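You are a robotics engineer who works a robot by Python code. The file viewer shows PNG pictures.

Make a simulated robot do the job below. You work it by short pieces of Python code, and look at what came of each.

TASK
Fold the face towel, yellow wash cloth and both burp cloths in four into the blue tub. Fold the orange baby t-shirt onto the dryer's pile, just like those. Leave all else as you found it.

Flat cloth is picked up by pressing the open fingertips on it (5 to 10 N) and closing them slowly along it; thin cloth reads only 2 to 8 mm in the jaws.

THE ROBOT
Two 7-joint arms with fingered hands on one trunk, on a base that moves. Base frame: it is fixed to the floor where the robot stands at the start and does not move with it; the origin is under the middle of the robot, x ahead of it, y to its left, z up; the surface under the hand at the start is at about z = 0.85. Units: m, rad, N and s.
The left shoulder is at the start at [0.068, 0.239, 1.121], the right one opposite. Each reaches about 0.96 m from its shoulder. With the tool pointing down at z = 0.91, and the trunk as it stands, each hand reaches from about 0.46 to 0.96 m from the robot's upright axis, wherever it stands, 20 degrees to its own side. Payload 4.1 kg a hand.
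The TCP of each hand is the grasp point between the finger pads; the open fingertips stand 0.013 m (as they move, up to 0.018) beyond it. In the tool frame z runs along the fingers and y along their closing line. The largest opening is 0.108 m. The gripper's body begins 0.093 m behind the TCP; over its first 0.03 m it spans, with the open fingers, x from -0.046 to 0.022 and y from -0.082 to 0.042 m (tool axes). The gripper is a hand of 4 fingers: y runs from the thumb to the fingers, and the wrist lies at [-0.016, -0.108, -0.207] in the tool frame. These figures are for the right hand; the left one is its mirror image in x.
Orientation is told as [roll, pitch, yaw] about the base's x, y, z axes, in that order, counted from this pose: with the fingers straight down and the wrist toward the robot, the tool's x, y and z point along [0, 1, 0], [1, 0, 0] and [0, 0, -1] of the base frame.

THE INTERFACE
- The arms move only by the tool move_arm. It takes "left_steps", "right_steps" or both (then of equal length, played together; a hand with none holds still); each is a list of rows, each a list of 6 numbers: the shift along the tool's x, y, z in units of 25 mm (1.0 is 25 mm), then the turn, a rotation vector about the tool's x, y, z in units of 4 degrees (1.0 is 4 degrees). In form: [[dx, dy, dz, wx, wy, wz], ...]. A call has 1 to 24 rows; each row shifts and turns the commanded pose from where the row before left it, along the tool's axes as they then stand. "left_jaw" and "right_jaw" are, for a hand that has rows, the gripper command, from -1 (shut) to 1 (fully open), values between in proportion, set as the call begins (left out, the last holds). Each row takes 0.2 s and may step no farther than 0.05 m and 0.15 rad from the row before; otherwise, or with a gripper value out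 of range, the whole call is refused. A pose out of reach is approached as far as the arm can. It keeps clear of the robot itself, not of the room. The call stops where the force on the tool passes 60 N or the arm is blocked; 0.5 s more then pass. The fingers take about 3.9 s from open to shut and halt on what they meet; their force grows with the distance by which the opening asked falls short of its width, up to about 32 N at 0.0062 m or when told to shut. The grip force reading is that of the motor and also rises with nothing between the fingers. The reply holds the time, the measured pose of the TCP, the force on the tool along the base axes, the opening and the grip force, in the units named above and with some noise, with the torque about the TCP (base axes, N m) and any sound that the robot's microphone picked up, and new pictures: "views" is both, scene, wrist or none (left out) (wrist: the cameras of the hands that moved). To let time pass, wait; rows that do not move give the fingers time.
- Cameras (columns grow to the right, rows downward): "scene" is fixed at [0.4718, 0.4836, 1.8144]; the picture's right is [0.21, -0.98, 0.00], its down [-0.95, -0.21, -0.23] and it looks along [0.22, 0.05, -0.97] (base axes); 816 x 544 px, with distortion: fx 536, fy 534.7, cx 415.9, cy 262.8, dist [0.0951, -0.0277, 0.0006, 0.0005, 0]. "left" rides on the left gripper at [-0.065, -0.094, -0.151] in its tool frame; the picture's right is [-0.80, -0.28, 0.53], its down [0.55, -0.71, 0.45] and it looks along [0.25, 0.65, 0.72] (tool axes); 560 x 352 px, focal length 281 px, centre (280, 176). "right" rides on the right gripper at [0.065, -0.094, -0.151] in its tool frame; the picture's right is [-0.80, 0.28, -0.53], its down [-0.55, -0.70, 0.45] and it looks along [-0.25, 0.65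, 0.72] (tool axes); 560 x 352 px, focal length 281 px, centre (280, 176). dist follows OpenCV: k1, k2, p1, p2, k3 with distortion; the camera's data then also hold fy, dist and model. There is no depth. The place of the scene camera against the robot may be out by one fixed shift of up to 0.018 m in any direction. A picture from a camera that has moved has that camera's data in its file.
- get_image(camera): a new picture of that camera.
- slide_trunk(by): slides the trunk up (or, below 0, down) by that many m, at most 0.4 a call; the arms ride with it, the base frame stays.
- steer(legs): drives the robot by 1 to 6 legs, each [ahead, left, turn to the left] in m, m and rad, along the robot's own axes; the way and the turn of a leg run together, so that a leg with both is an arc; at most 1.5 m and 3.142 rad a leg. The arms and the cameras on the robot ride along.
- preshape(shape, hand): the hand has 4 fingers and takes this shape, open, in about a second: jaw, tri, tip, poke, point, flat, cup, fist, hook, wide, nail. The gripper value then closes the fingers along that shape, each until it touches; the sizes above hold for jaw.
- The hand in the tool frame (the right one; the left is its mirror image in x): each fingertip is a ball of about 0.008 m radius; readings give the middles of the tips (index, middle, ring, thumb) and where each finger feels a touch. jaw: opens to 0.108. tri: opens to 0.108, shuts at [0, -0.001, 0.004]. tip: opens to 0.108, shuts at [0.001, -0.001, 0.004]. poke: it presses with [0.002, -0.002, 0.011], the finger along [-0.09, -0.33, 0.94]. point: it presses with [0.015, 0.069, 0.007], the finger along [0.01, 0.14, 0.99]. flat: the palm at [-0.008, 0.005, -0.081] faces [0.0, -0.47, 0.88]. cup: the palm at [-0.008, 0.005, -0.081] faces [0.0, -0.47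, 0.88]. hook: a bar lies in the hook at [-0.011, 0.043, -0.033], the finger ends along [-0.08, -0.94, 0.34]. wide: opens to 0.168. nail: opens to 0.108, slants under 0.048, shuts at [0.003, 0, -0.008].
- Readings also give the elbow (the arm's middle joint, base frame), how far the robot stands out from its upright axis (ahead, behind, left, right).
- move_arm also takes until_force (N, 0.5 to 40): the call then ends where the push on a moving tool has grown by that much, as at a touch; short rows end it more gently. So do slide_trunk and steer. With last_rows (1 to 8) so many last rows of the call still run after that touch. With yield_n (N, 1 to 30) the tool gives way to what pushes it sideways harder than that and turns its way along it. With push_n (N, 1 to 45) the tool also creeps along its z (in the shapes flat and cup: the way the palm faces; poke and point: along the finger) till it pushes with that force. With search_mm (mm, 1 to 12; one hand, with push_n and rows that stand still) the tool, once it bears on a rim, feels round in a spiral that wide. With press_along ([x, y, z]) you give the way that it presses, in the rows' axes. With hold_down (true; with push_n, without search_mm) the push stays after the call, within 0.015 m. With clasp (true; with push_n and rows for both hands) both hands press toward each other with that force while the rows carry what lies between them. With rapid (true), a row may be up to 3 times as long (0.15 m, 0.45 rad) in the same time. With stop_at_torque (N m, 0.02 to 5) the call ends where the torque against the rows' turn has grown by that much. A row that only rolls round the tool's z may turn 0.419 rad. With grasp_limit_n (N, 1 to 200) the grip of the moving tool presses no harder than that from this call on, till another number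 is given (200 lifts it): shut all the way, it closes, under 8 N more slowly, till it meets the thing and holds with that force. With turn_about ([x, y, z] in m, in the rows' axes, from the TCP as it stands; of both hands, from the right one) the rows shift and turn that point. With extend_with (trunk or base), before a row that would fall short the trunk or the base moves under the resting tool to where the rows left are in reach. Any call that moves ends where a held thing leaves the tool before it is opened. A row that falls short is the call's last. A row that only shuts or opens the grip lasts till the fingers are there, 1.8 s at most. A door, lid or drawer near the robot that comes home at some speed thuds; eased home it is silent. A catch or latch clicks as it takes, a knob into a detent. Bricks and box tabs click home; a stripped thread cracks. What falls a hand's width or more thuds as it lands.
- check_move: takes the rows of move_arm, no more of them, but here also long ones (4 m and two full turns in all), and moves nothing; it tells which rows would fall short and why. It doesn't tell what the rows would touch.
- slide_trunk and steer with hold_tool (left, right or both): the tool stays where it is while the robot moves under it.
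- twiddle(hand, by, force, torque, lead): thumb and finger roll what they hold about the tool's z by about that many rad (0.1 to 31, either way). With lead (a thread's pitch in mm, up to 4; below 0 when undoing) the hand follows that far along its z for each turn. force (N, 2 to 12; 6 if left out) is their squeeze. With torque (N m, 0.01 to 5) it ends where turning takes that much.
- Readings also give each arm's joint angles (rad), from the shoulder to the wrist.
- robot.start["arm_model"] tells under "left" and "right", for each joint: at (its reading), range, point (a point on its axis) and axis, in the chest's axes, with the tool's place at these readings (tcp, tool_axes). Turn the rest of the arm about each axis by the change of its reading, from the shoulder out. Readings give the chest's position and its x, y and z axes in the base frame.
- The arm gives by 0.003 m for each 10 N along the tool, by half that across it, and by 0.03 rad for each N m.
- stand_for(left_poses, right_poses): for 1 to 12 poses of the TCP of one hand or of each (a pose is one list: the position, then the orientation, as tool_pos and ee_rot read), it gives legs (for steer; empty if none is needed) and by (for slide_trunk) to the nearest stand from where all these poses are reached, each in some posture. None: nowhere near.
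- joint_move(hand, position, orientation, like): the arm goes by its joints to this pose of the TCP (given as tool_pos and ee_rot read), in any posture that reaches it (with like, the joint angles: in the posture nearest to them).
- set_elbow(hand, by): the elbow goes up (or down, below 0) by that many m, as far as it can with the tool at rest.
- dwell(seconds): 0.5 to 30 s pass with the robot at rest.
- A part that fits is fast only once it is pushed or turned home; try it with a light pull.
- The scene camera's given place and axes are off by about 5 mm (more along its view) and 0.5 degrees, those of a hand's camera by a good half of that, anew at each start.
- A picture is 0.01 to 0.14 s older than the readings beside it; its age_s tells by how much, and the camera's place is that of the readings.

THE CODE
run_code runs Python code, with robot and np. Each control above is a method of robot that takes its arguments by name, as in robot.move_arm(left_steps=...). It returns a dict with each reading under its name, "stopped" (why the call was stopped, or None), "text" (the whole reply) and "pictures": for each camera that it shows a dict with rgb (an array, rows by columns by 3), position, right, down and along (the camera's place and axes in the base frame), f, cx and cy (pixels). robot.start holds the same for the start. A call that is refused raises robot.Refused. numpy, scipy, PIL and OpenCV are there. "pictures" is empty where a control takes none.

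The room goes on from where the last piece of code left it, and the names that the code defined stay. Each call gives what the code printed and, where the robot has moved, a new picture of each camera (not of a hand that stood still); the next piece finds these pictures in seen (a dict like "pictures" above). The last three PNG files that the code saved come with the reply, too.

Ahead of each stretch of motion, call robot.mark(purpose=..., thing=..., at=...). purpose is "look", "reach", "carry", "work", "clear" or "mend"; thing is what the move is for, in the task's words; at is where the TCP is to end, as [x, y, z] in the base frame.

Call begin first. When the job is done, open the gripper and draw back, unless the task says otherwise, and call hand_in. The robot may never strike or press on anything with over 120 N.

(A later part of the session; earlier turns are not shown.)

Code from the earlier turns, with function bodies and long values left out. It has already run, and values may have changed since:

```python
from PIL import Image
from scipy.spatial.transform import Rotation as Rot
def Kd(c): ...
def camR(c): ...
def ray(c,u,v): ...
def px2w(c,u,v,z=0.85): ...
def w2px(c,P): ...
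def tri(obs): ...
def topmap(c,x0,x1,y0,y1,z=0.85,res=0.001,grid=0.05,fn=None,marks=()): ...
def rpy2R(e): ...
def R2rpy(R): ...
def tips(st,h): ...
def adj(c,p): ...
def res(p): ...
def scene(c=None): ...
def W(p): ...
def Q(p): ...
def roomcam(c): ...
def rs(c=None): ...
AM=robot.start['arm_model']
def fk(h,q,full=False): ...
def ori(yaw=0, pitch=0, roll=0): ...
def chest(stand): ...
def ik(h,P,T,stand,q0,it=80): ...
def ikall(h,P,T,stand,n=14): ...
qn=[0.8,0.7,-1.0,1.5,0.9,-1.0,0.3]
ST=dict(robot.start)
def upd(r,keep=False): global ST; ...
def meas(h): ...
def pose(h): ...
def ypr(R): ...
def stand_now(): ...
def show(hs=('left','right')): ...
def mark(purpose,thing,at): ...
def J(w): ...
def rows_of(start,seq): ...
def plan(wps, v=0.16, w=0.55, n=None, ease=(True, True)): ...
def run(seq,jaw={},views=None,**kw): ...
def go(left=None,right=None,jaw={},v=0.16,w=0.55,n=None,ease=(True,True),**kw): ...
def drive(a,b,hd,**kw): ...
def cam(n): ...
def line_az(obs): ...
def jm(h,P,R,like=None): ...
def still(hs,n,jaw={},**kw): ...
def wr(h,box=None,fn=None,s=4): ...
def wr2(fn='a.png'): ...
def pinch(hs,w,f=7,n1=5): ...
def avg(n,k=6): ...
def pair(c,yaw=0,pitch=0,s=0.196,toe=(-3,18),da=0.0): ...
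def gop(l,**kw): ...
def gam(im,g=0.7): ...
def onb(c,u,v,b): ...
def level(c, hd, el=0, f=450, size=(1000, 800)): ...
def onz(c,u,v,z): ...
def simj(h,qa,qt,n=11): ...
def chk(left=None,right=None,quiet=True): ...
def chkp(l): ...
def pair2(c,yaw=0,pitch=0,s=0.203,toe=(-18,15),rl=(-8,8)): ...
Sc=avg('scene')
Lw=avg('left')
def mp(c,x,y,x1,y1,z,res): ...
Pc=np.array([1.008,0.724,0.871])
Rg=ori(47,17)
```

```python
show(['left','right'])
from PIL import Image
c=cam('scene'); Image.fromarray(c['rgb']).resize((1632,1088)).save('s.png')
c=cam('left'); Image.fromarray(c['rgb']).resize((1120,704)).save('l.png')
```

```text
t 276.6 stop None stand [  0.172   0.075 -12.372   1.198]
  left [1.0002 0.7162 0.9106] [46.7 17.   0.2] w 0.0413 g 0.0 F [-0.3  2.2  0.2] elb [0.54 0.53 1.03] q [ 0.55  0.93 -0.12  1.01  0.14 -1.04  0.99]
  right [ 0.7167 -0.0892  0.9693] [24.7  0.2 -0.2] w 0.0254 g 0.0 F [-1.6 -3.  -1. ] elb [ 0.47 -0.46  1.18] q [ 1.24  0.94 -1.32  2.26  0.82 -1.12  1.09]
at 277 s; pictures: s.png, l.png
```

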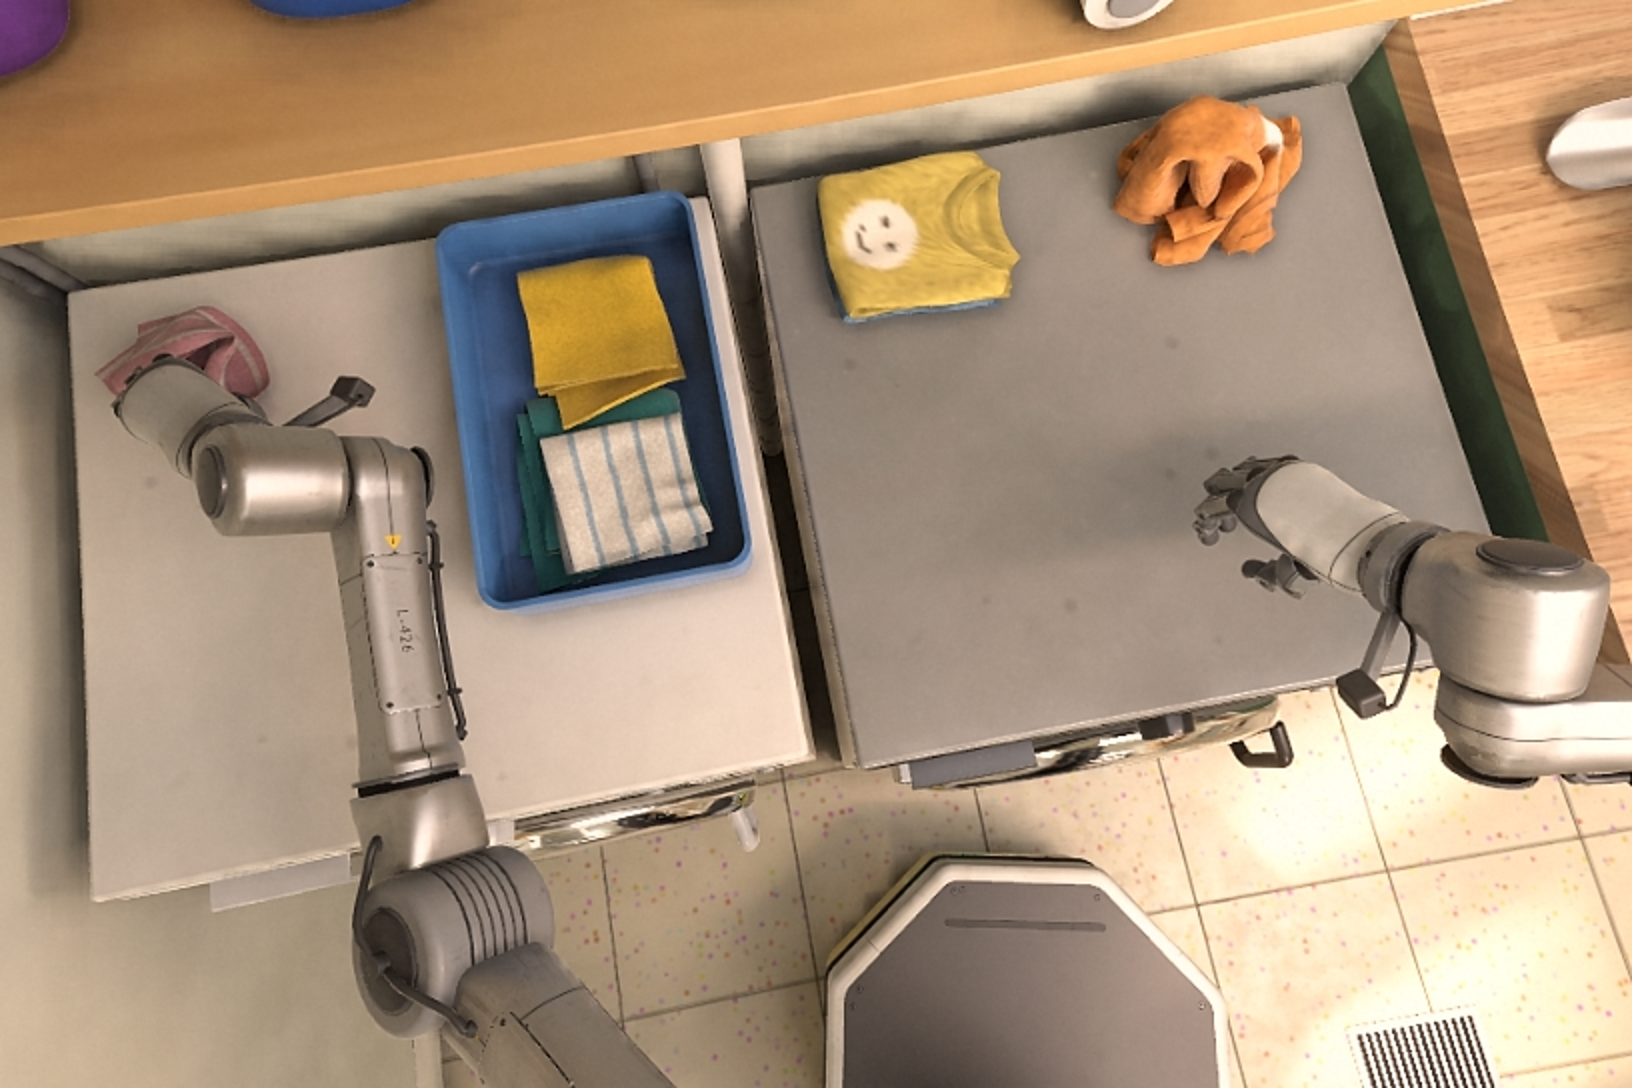

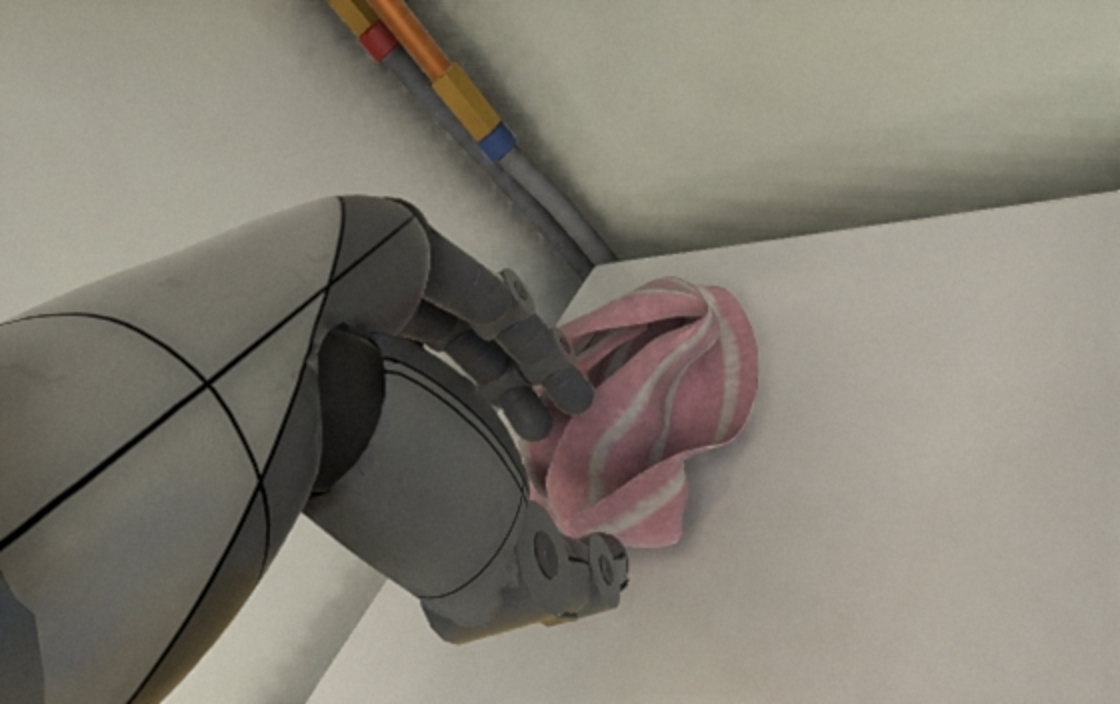

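```python
Pc=np.array([1.010,0.720,0.871]);Rg=ori(47,17)
if chk(left=[(Pc,Rg)]):
    mark('reach','pink burp cloth',Pc)
    r=go(left=[(Pc,Rg)],v=0.08);show(['left'])
    a=wr('left',(190,110,410,330))
    r=still(['left'],5,jaw={'left':0});show(['left'])
    b=wr('left',(190,110,410,330))
    im=Image.new('RGB',(1760,880));im.paste(a,(0,0));im.paste(b,(880,0));im.save('a.png')
```

```text
t 277.9 stop None stand [  0.172   0.075 -12.372   1.198]
  left [1.0099 0.7203 0.873 ] [47.3 17.  -0.1] w 0.0417 g 0.1 F [-0.6  1.4  3.8] elb [0.56 0.51 1.02] q [ 0.59  0.88 -0.16  0.85  0.1  -0.92  1.02]
t 281.9 stop None stand [  0.172   0.075 -12.372   1.198]
  left [1.0095 0.7198 0.8712] [47.3 17.   0. ] w 0.0 g 32.5 F [1.6 1.7 1.3] elb [0.56 0.52 1.02] q [ 0.58  0.88 -0.16  0.86  0.09 -0.92  1.03]
at 282 s; pictures: scene, left, a.png
```

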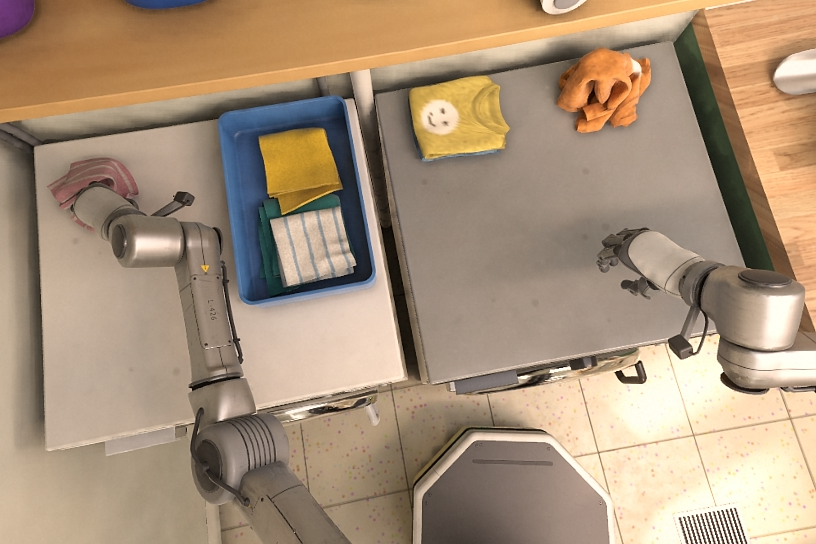

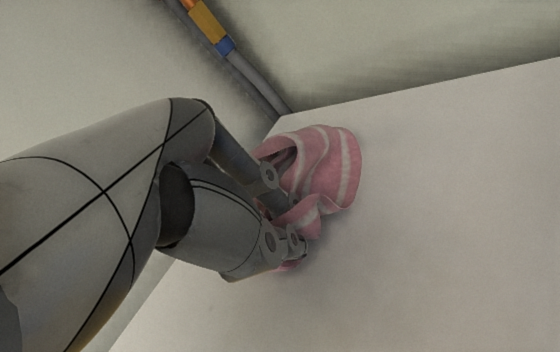

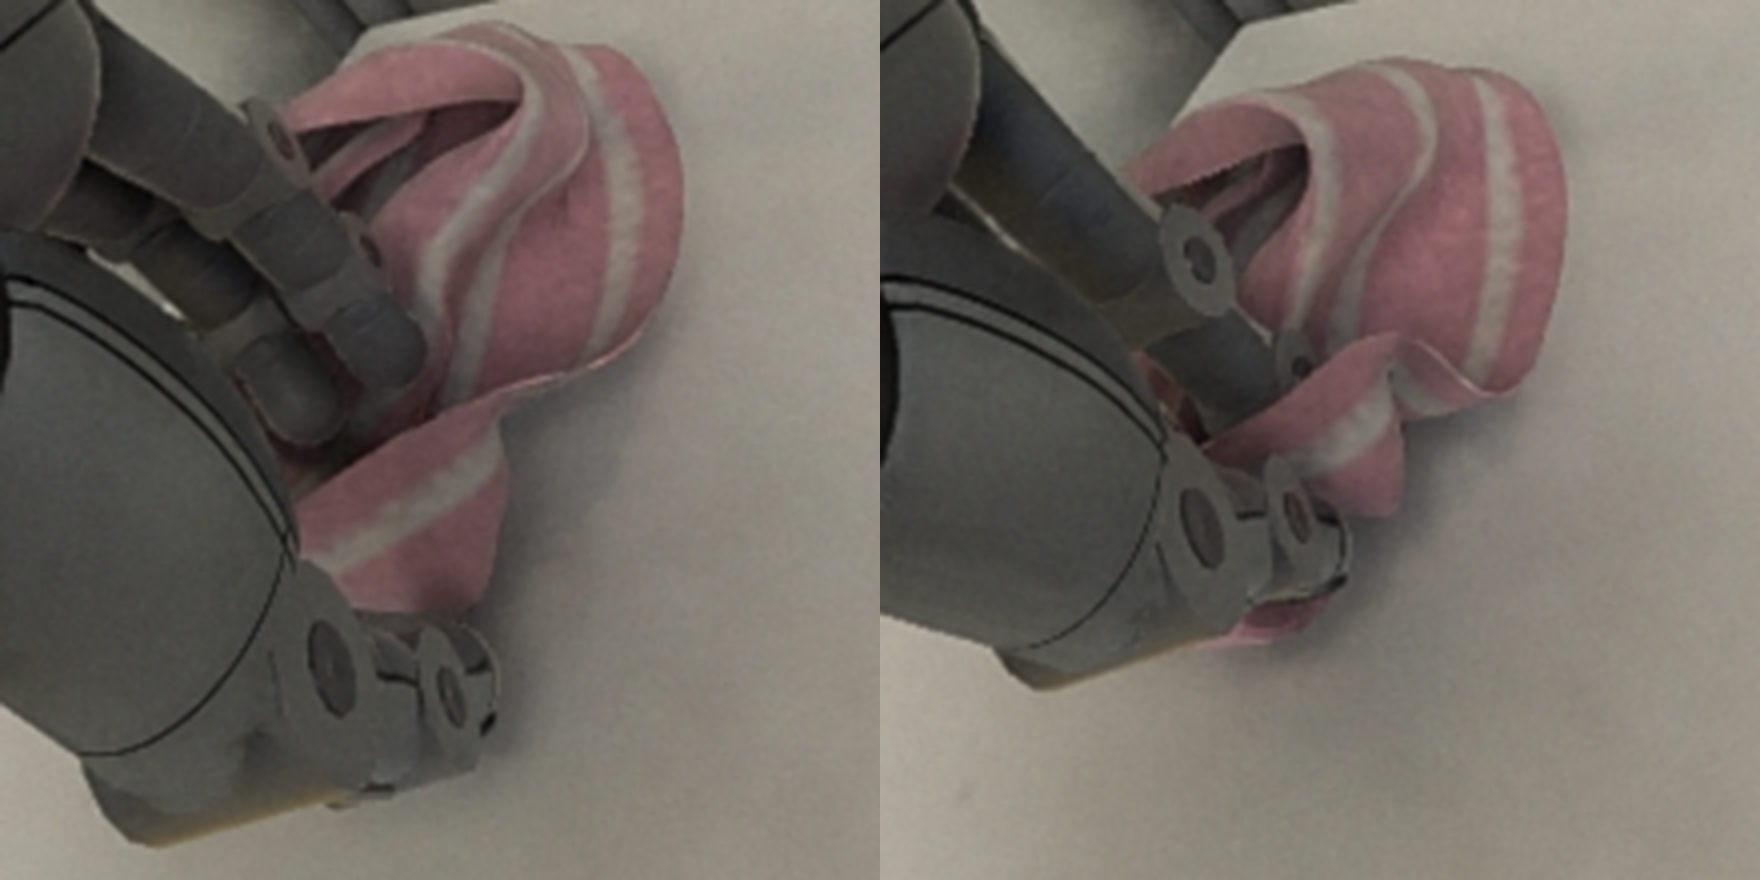

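```python
show(['left'])
path=[((0.985,0.712,0.915),ori(44,20)),((0.92,0.68,0.965),ori(36,24)),((0.84,0.655,1.0),ori(28,28))]
if chk(left=path):
    mark('carry','pink burp cloth',path[-1][0])
    r=go(left=path,v=0.16);show(['left'])
```

```text
t 281.9 stop None stand [  0.172   0.075 -12.372   1.198]
  left [1.0095 0.7198 0.8712] [47.3 17.   0. ] w 0.0 g 32.5 F [1.6 1.7 1.3] elb [0.56 0.52 1.02] q [ 0.58  0.88 -0.16  0.86  0.09 -0.92  1.03]
t 284.2 stop None stand [  0.172   0.075 -12.372   1.198]
  left [0.8399 0.6549 1.0005] [28.2 28.2 -0.1] w 0.0 g 31.8 F [ 2.   2.4 -0.4] elb [0.35 0.63 1.01] q [-0.15  1.04  0.26  1.95  0.22 -1.1   0.98]
at 284 s; pictures: scene, left
```

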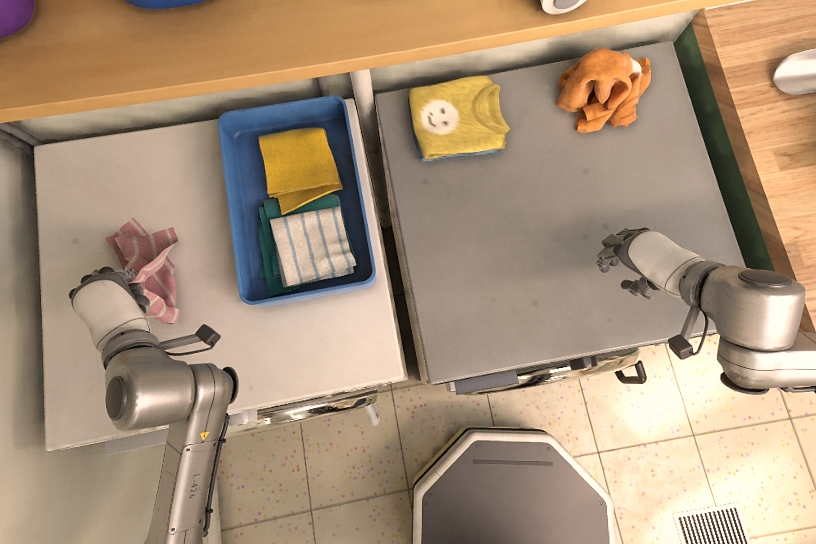

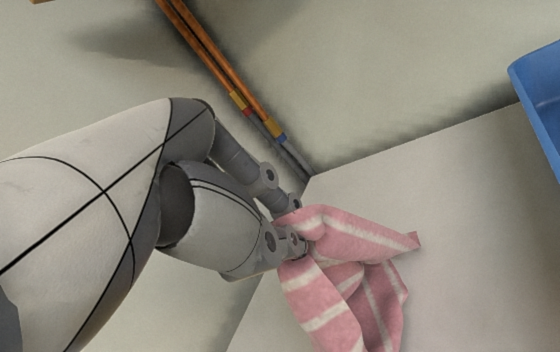

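```python
mark('carry','pink burp cloth',(0.77,0.13,1.21))
r=drive(0.167,0.016,-12.4);show()
st=stand_now()
path=[((0.79,0.585,1.09),ori(20,28)),((0.74,0.50,1.19),ori(8,25)),((0.735,0.33,1.225),ori(-8,15)),((0.77,0.13,1.21),ori(-20,5))]
q=np.array(ST['left_joint angles'])
P0,R0=meas('left')
for P,R in path:
    for s in np.linspace(0.2,1,5):
        Pi=P0+(np.array(P)-P0)*s;Ri=R0@Rot.from_rotvec(Rot.from_matrix(R0.T@R).as_rotvec()*s).as_matrix()
        q,e,pts=ik('left',Pi,Ri,st,q)
    P0,R0=np.array(P),R
    print(np.round(q,2),round(e,4),np.round(pts[3],2),np.round(pts[5],2))
print(chk(left=path))
```

```text
t 285.8 stop None stand [  0.166   0.022 -12.086   1.198]
  left [0.8358 0.5949 1.0007] [28.1 28.1 -0.1] w 0.0 g 31.8 F [0.5 1.  0.3] elb [0.34 0.57 1.01] q [-0.15  1.04  0.26  1.95  0.22 -1.1   0.98]
  right [ 0.7119 -0.1491  0.9693] [24.6  0.2 -0.2] w 0.0254 g 0.1 F [-0.6 -2.1 -1.4] elb [ 0.46 -0.52  1.18] q [ 1.24  0.94 -1.32  2.26  0.83 -1.12  1.09]
[-0.33  1.17  0.54  2.14  0.53 -1.13  0.86] 0.0001 [0.31 0.6  1.07] [0.6  0.53 1.22]
[-0.39  1.31  0.86  2.34  0.95 -1.31  0.8 ] 0.0001 [0.31 0.62 1.13] [0.55 0.49 1.33]
[-0.25  1.7   0.75  2.41  1.31 -1.27  1.  ] 0.0001 [0.37 0.61 1.26] [0.58 0.37 1.4 ]
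[-0.43  2.46  0.7   2.23  1.55 -0.72  1.21] 0.0 [0.44 0.45 1.48] [0.66 0.19 1.41]
True
at 286 s; pictures: scene, right, left
```

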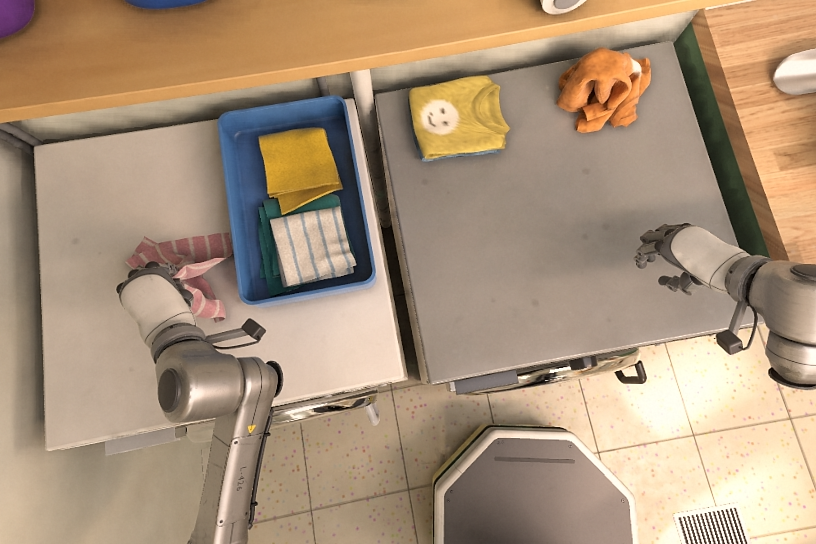

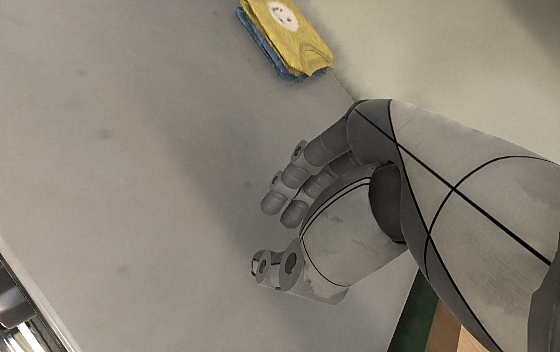

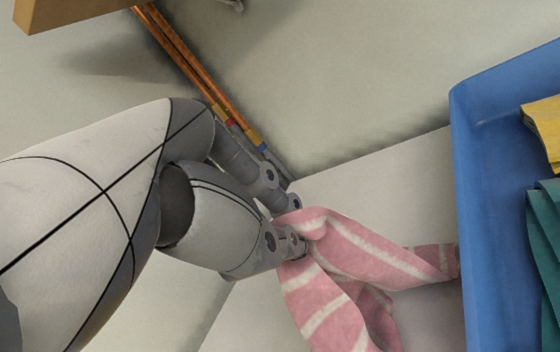

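```python
def pred(h,path,st=None,q=None,start=None,pr=True):
    st=stand_now() if st is None else st
    q=np.array(ST[h+'_joint angles']) if q is None else np.array(q)
    P0,R0=meas(h) if start is None else start
    for P,R in path:
        for s in np.linspace(0.125,1,8):
            Pi=P0+(np.array(P)-P0)*s;Ri=R0@Rot.from_rotvec(Rot.from_matrix(R0.T@R).as_rotvec()*s).as_matrix()
            q,e,pts=ik(h,Pi,Ri,st,q)
        P0,R0=np.array(P),R
        if pr: print(h,np.round(q,2),round(e,4),'elb',np.round(pts[3],2),'wr',np.round(pts[5],2))
    return q
path=[((0.79,0.585,1.09),ori(20,28)),((0.745,0.50,1.19),ori(6,28)),((0.74,0.33,1.215),ori(-12,26)),((0.77,0.13,1.20),ori(-28,20))]
pred('left',path)
if chk(left=path):
    r=go(left=path,v=0.2);show()
c=cam('scene');Image.fromarray(c['rgb']).crop((300,150,660,450)).resize((1080,900),Image.LANCZOS).save('s.png')
c=cam('left');Image.fromarray(c['rgb']).resize((1120,704),Image.LANCZOS).save('l.png')
c=cam('right');Image.fromarray(c['rgb']).resize((1120,704),Image.LANCZOS).save('r.png')
```

```text
left [-0.33  1.17  0.54  2.14  0.53 -1.13  0.86] 0.0 elb [0.31 0.6  1.07] wr [0.6  0.53 1.22]
left [-0.39  1.28  0.85  2.34  0.92 -1.24  0.76] 0.0 elb [0.3  0.62 1.12] wr [0.55 0.5  1.32]
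left [-0.38  1.57  0.78  2.46  1.06 -1.09  0.98] 0.016 elb [0.35 0.62 1.22] wr [0.57 0.39 1.36]
left [-0.6   2.25  0.74  2.37  0.91 -0.63  1.46] 0.0 elb [0.45 0.51 1.42] wr [0.63 0.23 1.36]
t 290.6 stop None stand [  0.166   0.022 -12.086   1.198]
  left [0.7693 0.1298 1.2   ] [-27.9  19.9  -0.1] w 0.0 g 32.1 F [-0.2  2.3 -0.6] elb [0.43 0.5  1.44] q [-0.42  2.29  0.52  2.38  0.86 -0.55  1.54]
  right [ 0.7119 -0.1495  0.9694] [24.6  0.2 -0.2] w 0.0254 g 0.0 F [-0.6 -1.3 -1.2] elb [ 0.46 -0.52  1.18] q [ 1.24  0.94 -1.32  2.26  0.83 -1.12  1.09]
at 292 s; pictures: scene, left, s.png, l.png, r.png
```

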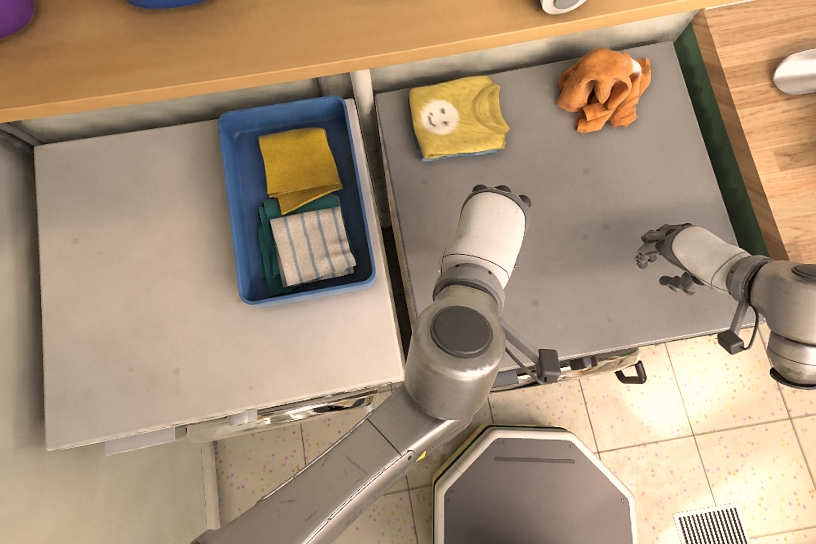

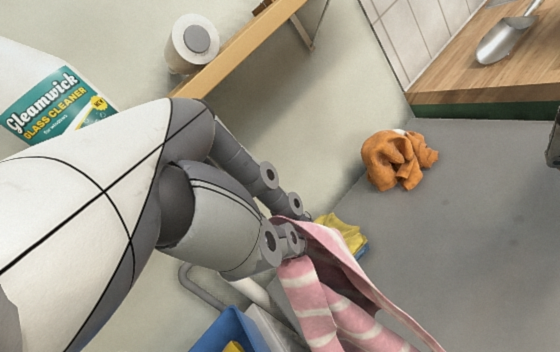

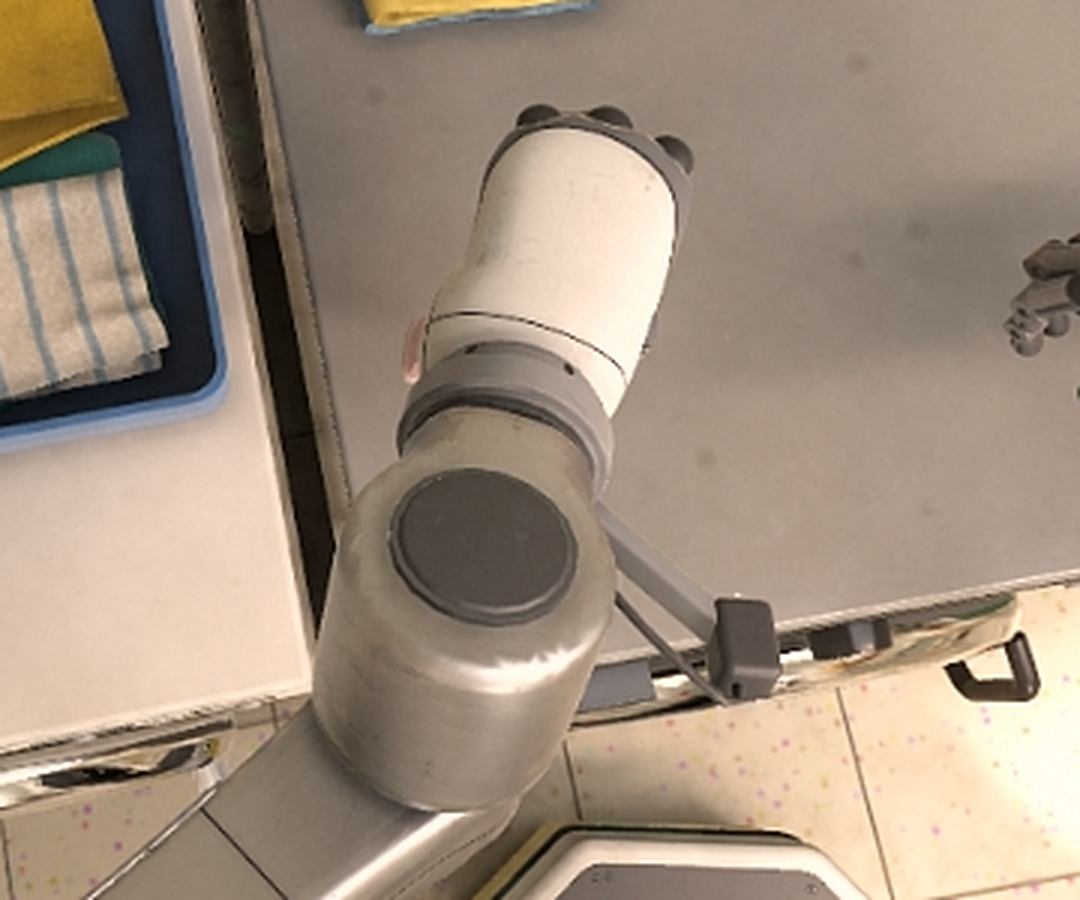

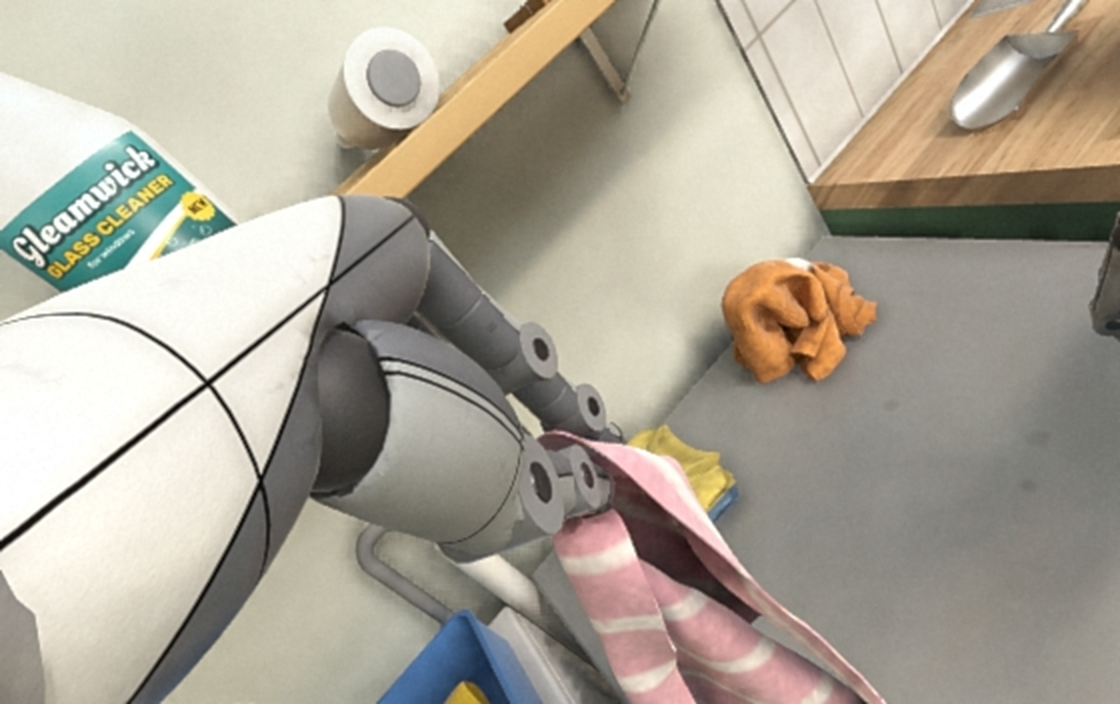

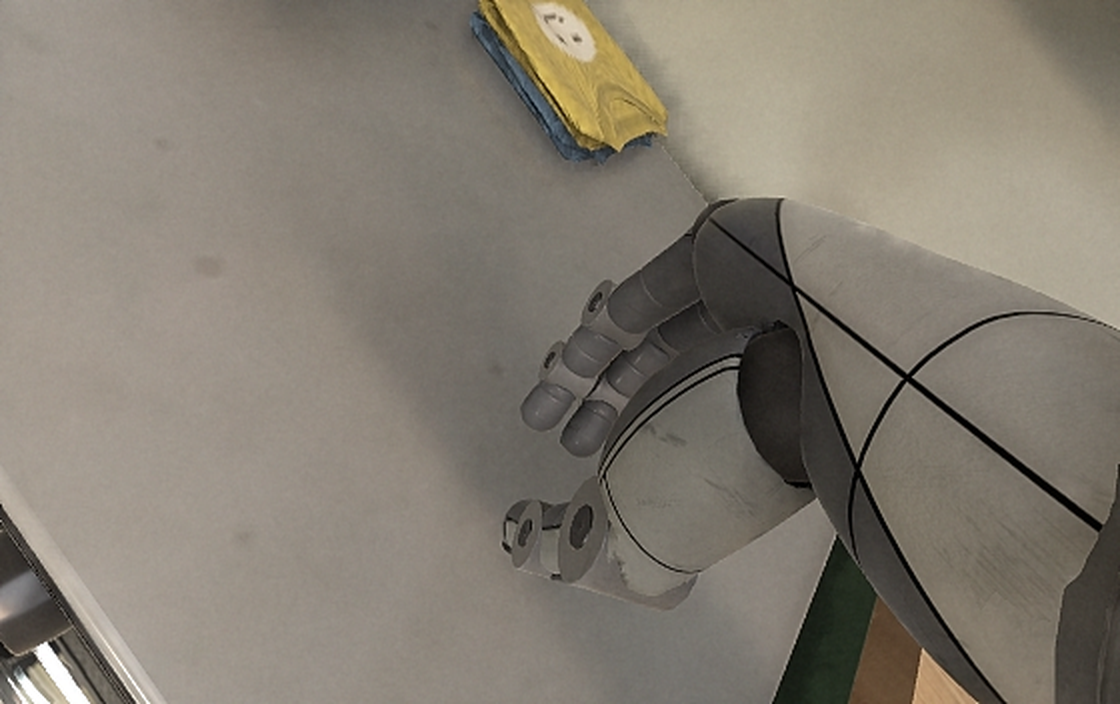

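```python
path=[((0.735,-0.10,0.995),ori(25,0,38)),((0.75,-0.03,1.02),ori(25,0,72))]
pred('right',path)
if chk(right=path):
    mark('reach','pink burp cloth',path[-1][0])
    r=go(right=path,jaw={'right':0.03},v=0.16,w=0.65);show()
cr=avg('right',3);cl=avg('left',3)
LR=level(cr,58,-8,f=700,size=(1100,1000));Image.fromarray(LR['rgb']).save('r.png')
Image.fromarray(cl['rgb']).resize((1120,704),Image.LANCZOS).save('l.png')
print(cr['position'],cl['position'])
```

```text
right [ 1.15  0.94 -1.14  2.02  1.48 -0.68  0.84] 0.0 elb [ 0.45 -0.52  1.16] wr [ 0.7  -0.27  1.15]
right [ 0.96  0.72 -0.9   1.79  2.02 -0.62  0.56] 0.0001 elb [ 0.47 -0.47  1.06] wr [ 0.74 -0.26  1.07]
t 295.2 stop None stand [  0.166   0.022 -12.086   1.199]
  left [0.7697 0.1294 1.1998] [-27.9  19.9  -0.1] w 0.0 g 32.1 F [-0.3  2.3 -0.6] elb [0.43 0.5  1.44] q [-0.42  2.29  0.52  2.38  0.85 -0.55  1.54]
  right [ 0.7496 -0.0301  1.0203] [25.3 -0.1 72.2] w 0.0304 g 0.0 F [-0.3 -1.6  0.5] elb [ 0.47 -0.47  1.07] q [ 0.97  0.71 -0.9   1.78  2.02 -0.62  0.55]
[ 0.7188 -0.182   1.1292] [0.6162 0.1382 1.3099]
at 295 s; pictures: scene, right, r.png, l.png
```

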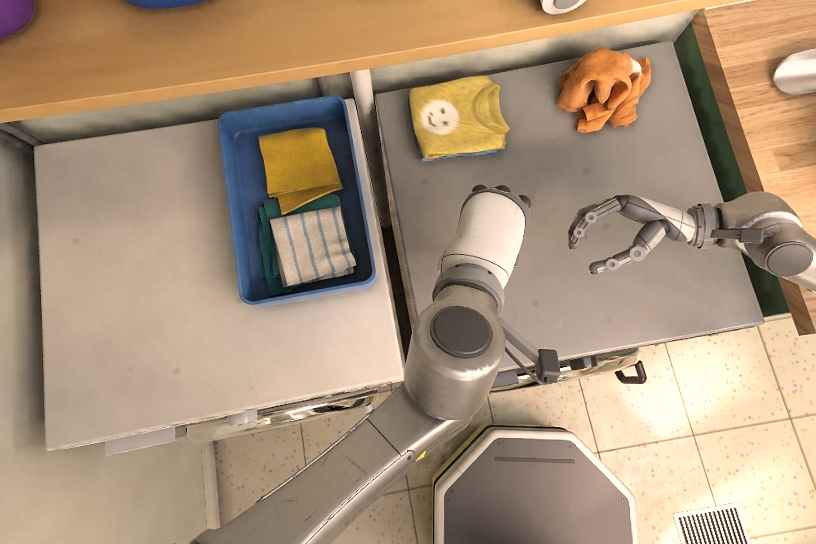

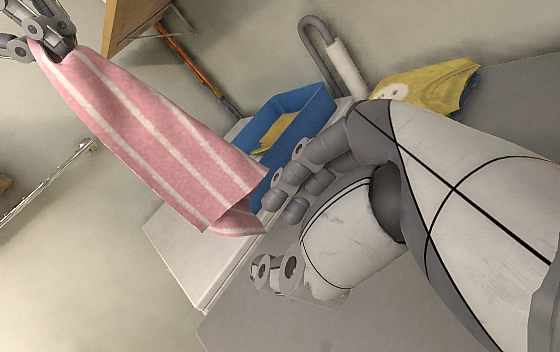

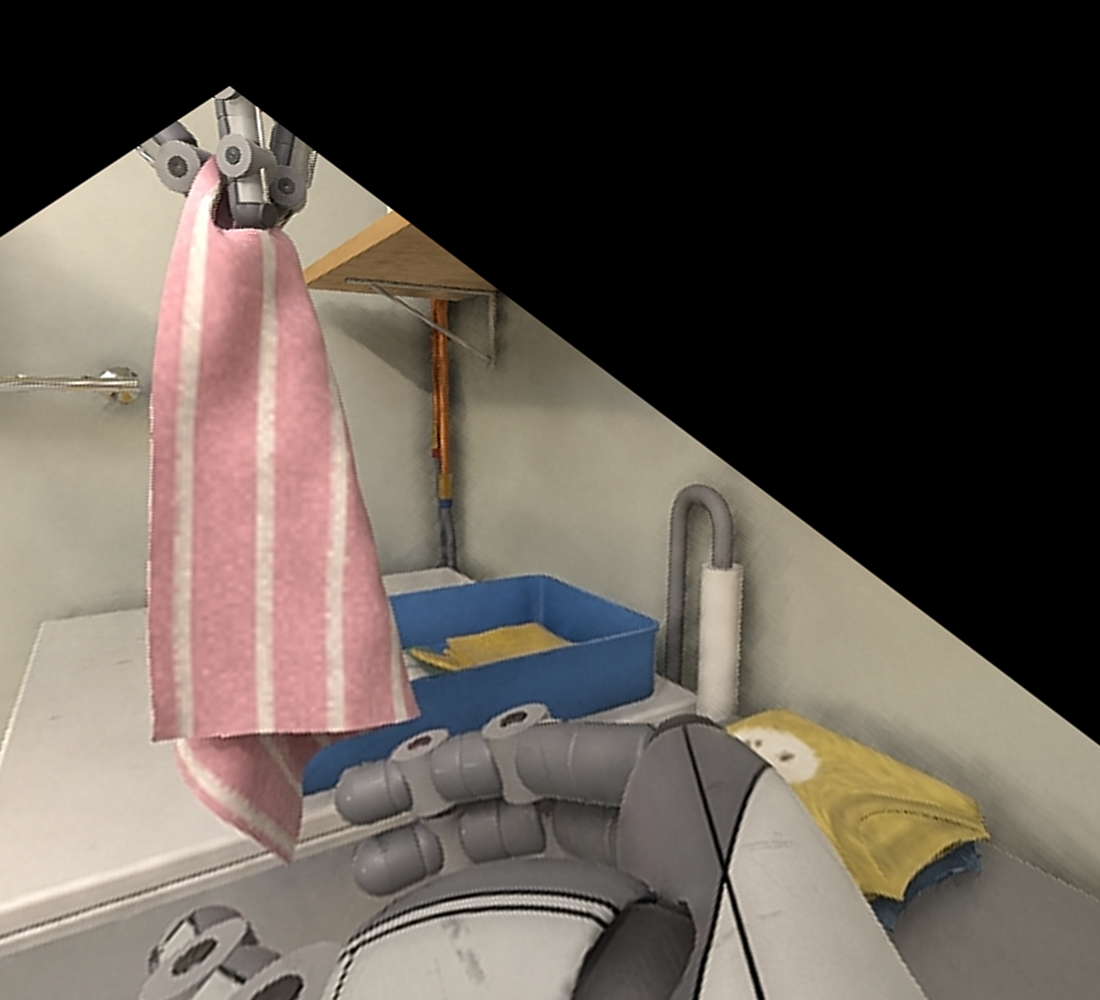

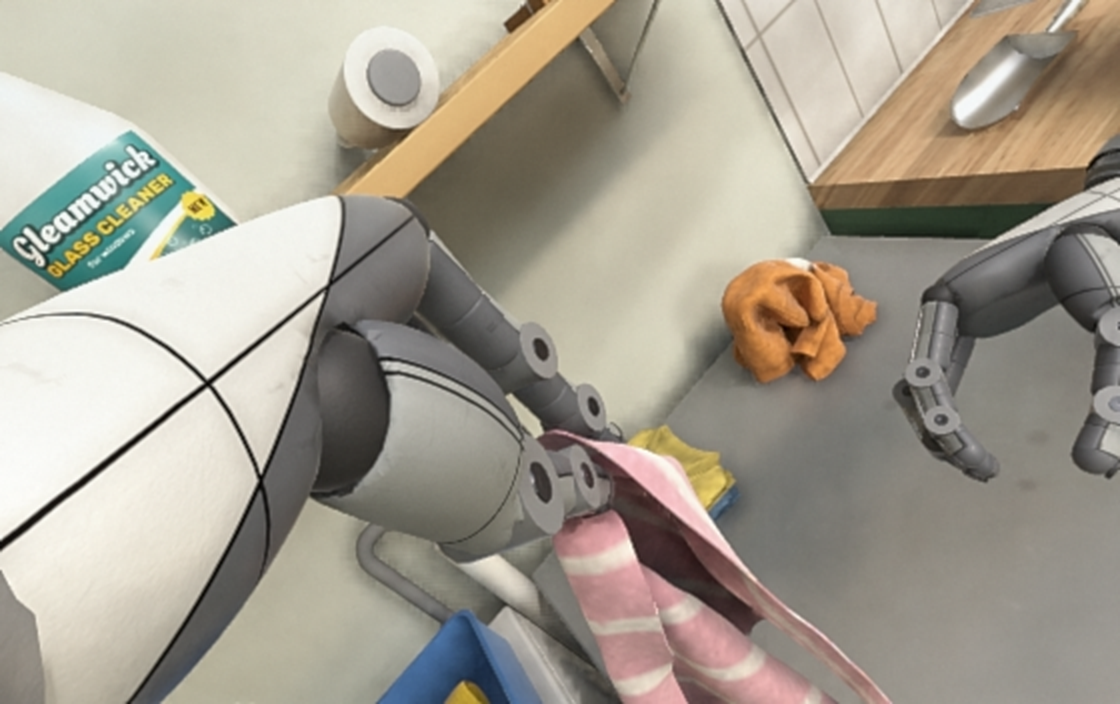

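```python
def plane_hit(c1,p1,p2,c2,u,v):
    n=np.cross(ray(c1,*p1),ray(c1,*p2));r=ray(c2,u,v);o=np.array(c2['position'])
    return o+r*(n@(np.array(c1['position'])-o))/(n@r)
for uv in [(153,740),(149,600),(152,400),(175,250)]:
    P=plane_hit(cl,(760/2,610/2),(878/2,700/2),LR,*uv);print(uv,P,w2px(cl,P)*2,np.linalg.norm(P-meas('left')[0]))
for z in (0.96,0.97,0.98): print(px2w(LR,418,716,z),px2w(LR,153,740,z))
print(px2w(LR,290,862,0.89),px2w(LR,290,862,0.87))
im=Image.new('RGB',(1600,800))
im.paste(Image.fromarray(gam(cr['rgb'],0.8) if False else cr['rgb']).crop((0,0,110,110)).resize((800,800),Image.LANCZOS),(0,0))
im.paste(Image.fromarray(cl['rgb']).crop((250,172,450,352)).resize((800,720),Image.LANCZOS),(800,0));im.save('a.png')
```

```text
(153, 740) [0.7238 0.11   1.0021] [[921.7642 733.3795]] 0.20387242628251254
(149, 600) [0.7263 0.1151 1.0552] [[865.8937 690.7664]] 0.15165348821147867
(152, 400) [0.7328 0.1224 1.1298] [[757.2648 607.9139]] 0.07944237081985106
(175, 250) [0.7446 0.1279 1.1862] [[635.5748 515.0994]] 0.028605972422018528
[0.849  0.1617 0.96  ] [0.7254 0.2068 0.96  ]
[0.8413 0.1414 0.97  ] [0.725  0.1838 0.97  ]
[0.8336 0.1211 0.98  ] [0.7246 0.1608 0.98  ]
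[0.7819 0.1763 0.89  ] [0.7872 0.2063 0.87  ]
at 295 s; pictures: a.png
```

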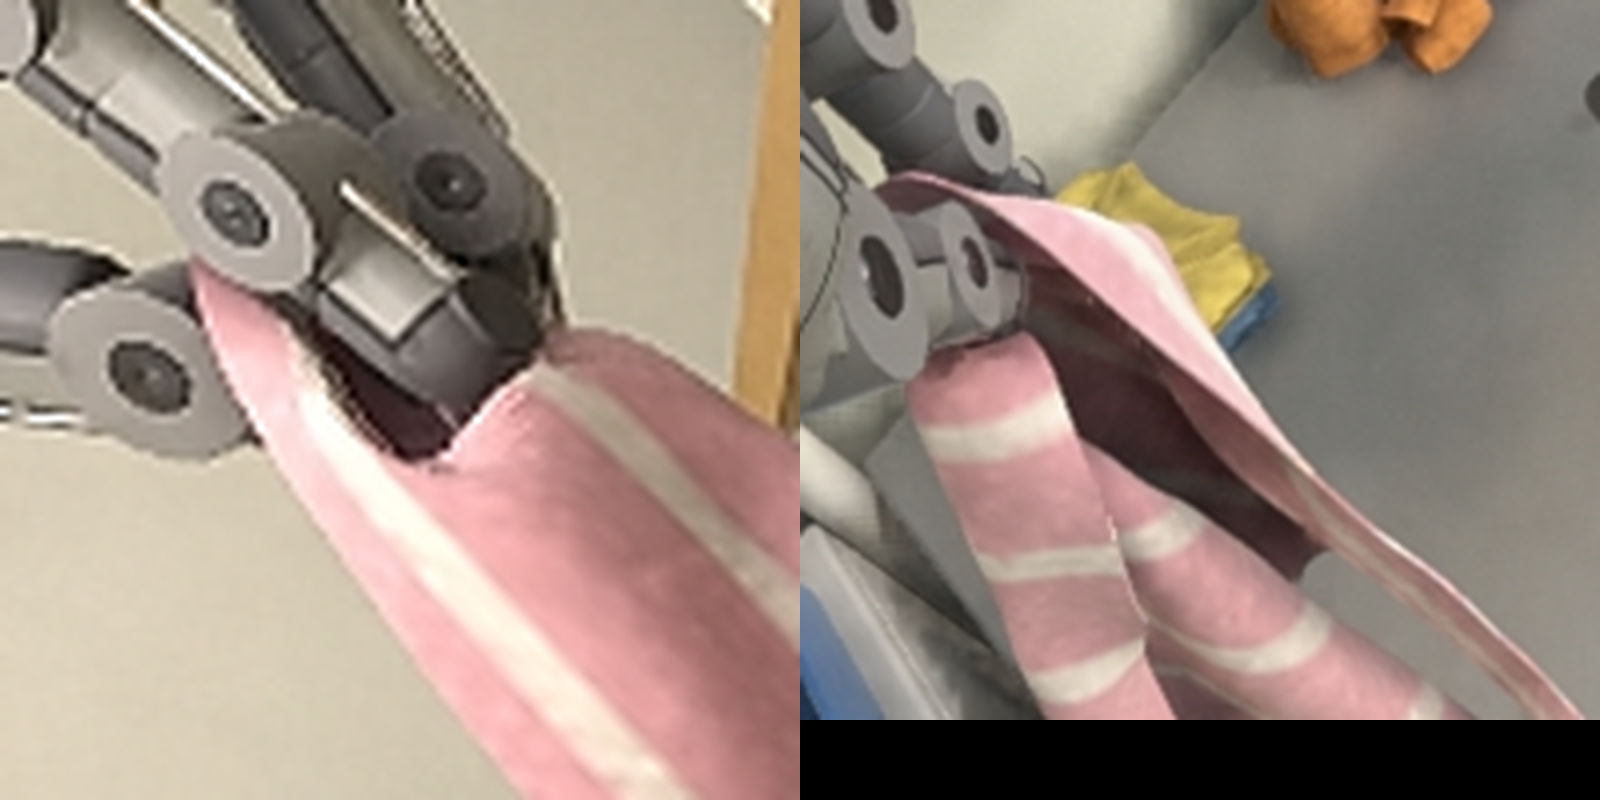

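```python
for y,p in ((10,20),(25,20),(40,20),(25,28)):
    print(y,p);pred('left',[((0.78,0.15,1.20),ori(y,p))])
for y in (-15,-25,-35,-45):
    print(y);pred('right',[((0.74,0.03,1.015),ori(y,0,72)),((0.765,0.10,1.015),ori(y,0,72))])
print(AM['right']['range'])
```

```text
10 20
left [-0.56  2.52  0.77  2.39  1.06 -1.19  2.04] 0.0002 elb [0.47 0.43 1.48] wr [0.61 0.14 1.36]
25 20
left [-0.97  2.52  1.27  2.31  1.16 -1.66  2.12] 0.0131 elb [0.53 0.43 1.42] wr [0.62 0.1  1.36]
40 20
left [-1.1   2.52  1.45  2.22  1.28 -1.94  2.28] 0.0699 elb [0.54 0.43 1.4 ] wr [0.65 0.1  1.38]
25 28
left [-1.07  2.52  1.33  2.37  0.98 -1.79  2.17] 0.0241 elb [0.54 0.43 1.4 ] wr [0.6  0.1  1.34]
-15
right [ 0.53  0.33 -0.85  2.13  0.13 -0.89  1.9 ] 0.0001 elb [ 0.39 -0.35  0.89] wr [ 0.58 -0.14  1.06]
right [ 0.59  0.16 -0.9   1.96  0.05 -0.9   1.91] 0.0 elb [ 0.42 -0.29  0.89] wr [ 0.61 -0.07  1.06]
-25
right [ 0.45  0.21 -0.86  2.13 -0.11 -1.03  1.96] 0.0001 elb [ 0.37 -0.31  0.86] wr [ 0.56 -0.11  1.06]
right [ 0.52  0.04 -0.9   1.95 -0.2  -1.02  1.99] 0.0 elb [ 0.4  -0.24  0.87] wr [ 0.58 -0.04  1.06]
-35
right [ 0.4   0.09 -0.89  2.1  -0.35 -1.14  2.02] 0.0001 elb [ 0.36 -0.26  0.85] wr [ 0.54 -0.07  1.06]
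right [ 0.47 -0.06 -0.92  1.91 -0.43 -1.12  2.07] 0.0 elb [ 0.38 -0.2   0.86] wr [ 0.56 -0.    1.06]
-45
right [ 0.36 -0.02 -0.91  2.05 -0.58 -1.23  2.08] 0.0001 elb [ 0.35 -0.22  0.84] wr [ 0.52 -0.04  1.06]
right [ 0.43 -0.16 -0.95  1.84 -0.65 -1.21  2.16] 0.0 elb [ 0.37 -0.17  0.86] wr [0.55 0.03 1.06]
[[-1.15192, 2.96706], [-0.40143, 2.56563], [-2.56563, 2.56563], [0.03491, 2.51327], [-2.86234, 2.86234], [-2.00713, 2.00713], [-3.00197, 3.00197]]
at 295 s; pictures: none, as the robot has not moved
```

```python
print(qn)
for P,y,p in (((0.79,0.19,1.19),0,25),((0.79,0.19,1.19),10,30),((0.79,0.19,1.19),15,40),((0.80,0.22,1.19),20,35),((0.80,0.22,1.19),5,25)):
    print(P,y,p);pred('left',[(P,ori(y,p))]);print(chk(left=[(P,ori(y,p))]))
```

```text
[0.8, 0.7, -1.0, 1.5, 0.9, -1.0, 0.3]
(0.79, 0.19, 1.19) 0 25
left [-0.49  2.34  0.53  2.44  0.71 -1.02  1.97] 0.0 elb [0.45 0.49 1.45] wr [0.6  0.21 1.33]
True
(0.79, 0.19, 1.19) 10 30
left [-0.55  2.45  0.58  2.46  0.7  -1.24  2.18] 0.005 elb [0.46 0.45 1.46] wr [0.6  0.17 1.32]
True
(0.79, 0.19, 1.19) 15 40
left [-0.83  2.46  0.8   2.46  0.54 -1.58  2.26] 0.0197 elb [0.51 0.45 1.43] wr [0.59 0.15 1.28]
True
(0.8, 0.22, 1.19) 20 35
left [-0.6   2.5   0.58  2.46  0.7  -1.43  2.3 ] 0.0001 elb [0.48 0.44 1.46] wr [0.6  0.16 1.3 ]
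True
(0.8, 0.22, 1.19) 5 25
left [-0.47  2.32  0.5   2.42  0.74 -1.06  1.96] 0.0 elb [0.44 0.49 1.44] wr [0.61 0.22 1.33]
True
at 295 s; pictures: scene
```

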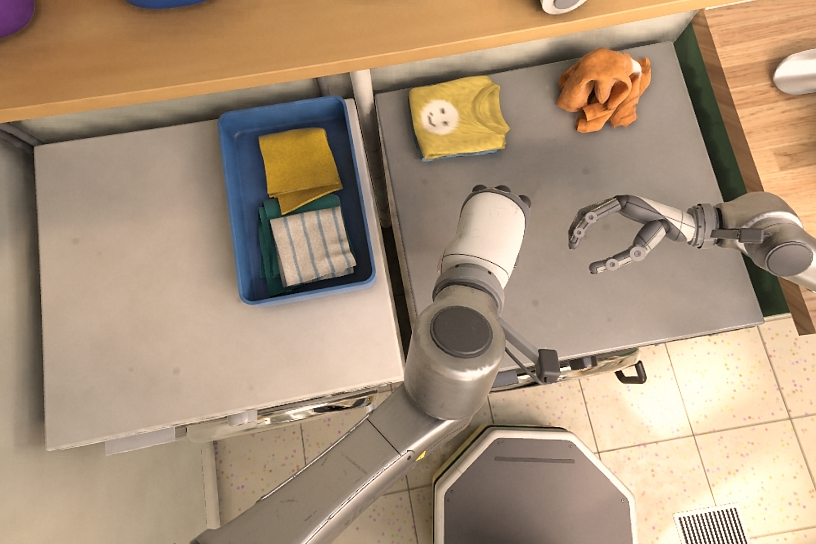

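```python
L=[((0.785,0.155,1.195),ori(-9,20)),((0.80,0.18,1.19),ori(10,20))]
Rr=[((0.735,0.02,1.02),ori(-5,0,72)),((0.735,0.075,1.022),ori(-35,0,72))]
pred('left',L);pred('right',Rr)
if chk(left=L,right=Rr):
    mark('reach','pink burp cloth',Rr[-1][0])
    r=go(left=L,right=Rr,v=0.12,w=0.5);show()
cr2=avg('right',3);cl2=avg('left',3)
LR2=level(cr2,10,-15,f=600,size=(1100,1000));Image.fromarray(LR2['rgb']).save('r.png')
Image.fromarray(cl2['rgb']).resize((1120,704),Image.LANCZOS).save('l.png')
Image.fromarray(cr2['rgb']).resize((1120,704),Image.LANCZOS).save('r2.png')
```

```text
left [-0.45  2.39  0.55  2.39  0.85 -0.83  1.83] 0.0 elb [0.44 0.47 1.46] wr [0.62 0.2  1.35]
left [-0.48  2.52  0.57  2.37  0.98 -1.06  2.05] 0.0002 elb [0.46 0.43 1.48] wr [0.63 0.17 1.35]
right [ 0.62  0.48 -0.87  2.13  0.41 -0.73  1.81] 0.0001 elb [ 0.41 -0.41  0.93] wr [ 0.61 -0.17  1.07]
right [ 0.42 -0.   -0.94  2.04 -0.42 -1.18  2.04] 0.0 elb [ 0.37 -0.22  0.85] wr [ 0.53 -0.03  1.07]
t 298.9 stop None stand [  0.166   0.022 -12.086   1.198]
  left [0.8003 0.1798 1.1891] [ 9.7 20.4  0.3] w 0.0 g 32.1 F [0.8 1.5 1.1] elb [0.47 0.45 1.46] q [-0.59  2.44  0.72  2.37  0.96 -1.16  1.99]
  right [0.7359 0.0748 1.0214] [-35.3   0.2  72. ] w 0.0304 g 0.1 F [-0.4 -1.1 -1.2] elb [ 0.4  -0.27  0.88] q [ 0.55  0.1  -1.04  2.04 -0.42 -1.23  2.24]
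at 300 s; pictures: scene, right, left, r.png, l.png, r2.png
```

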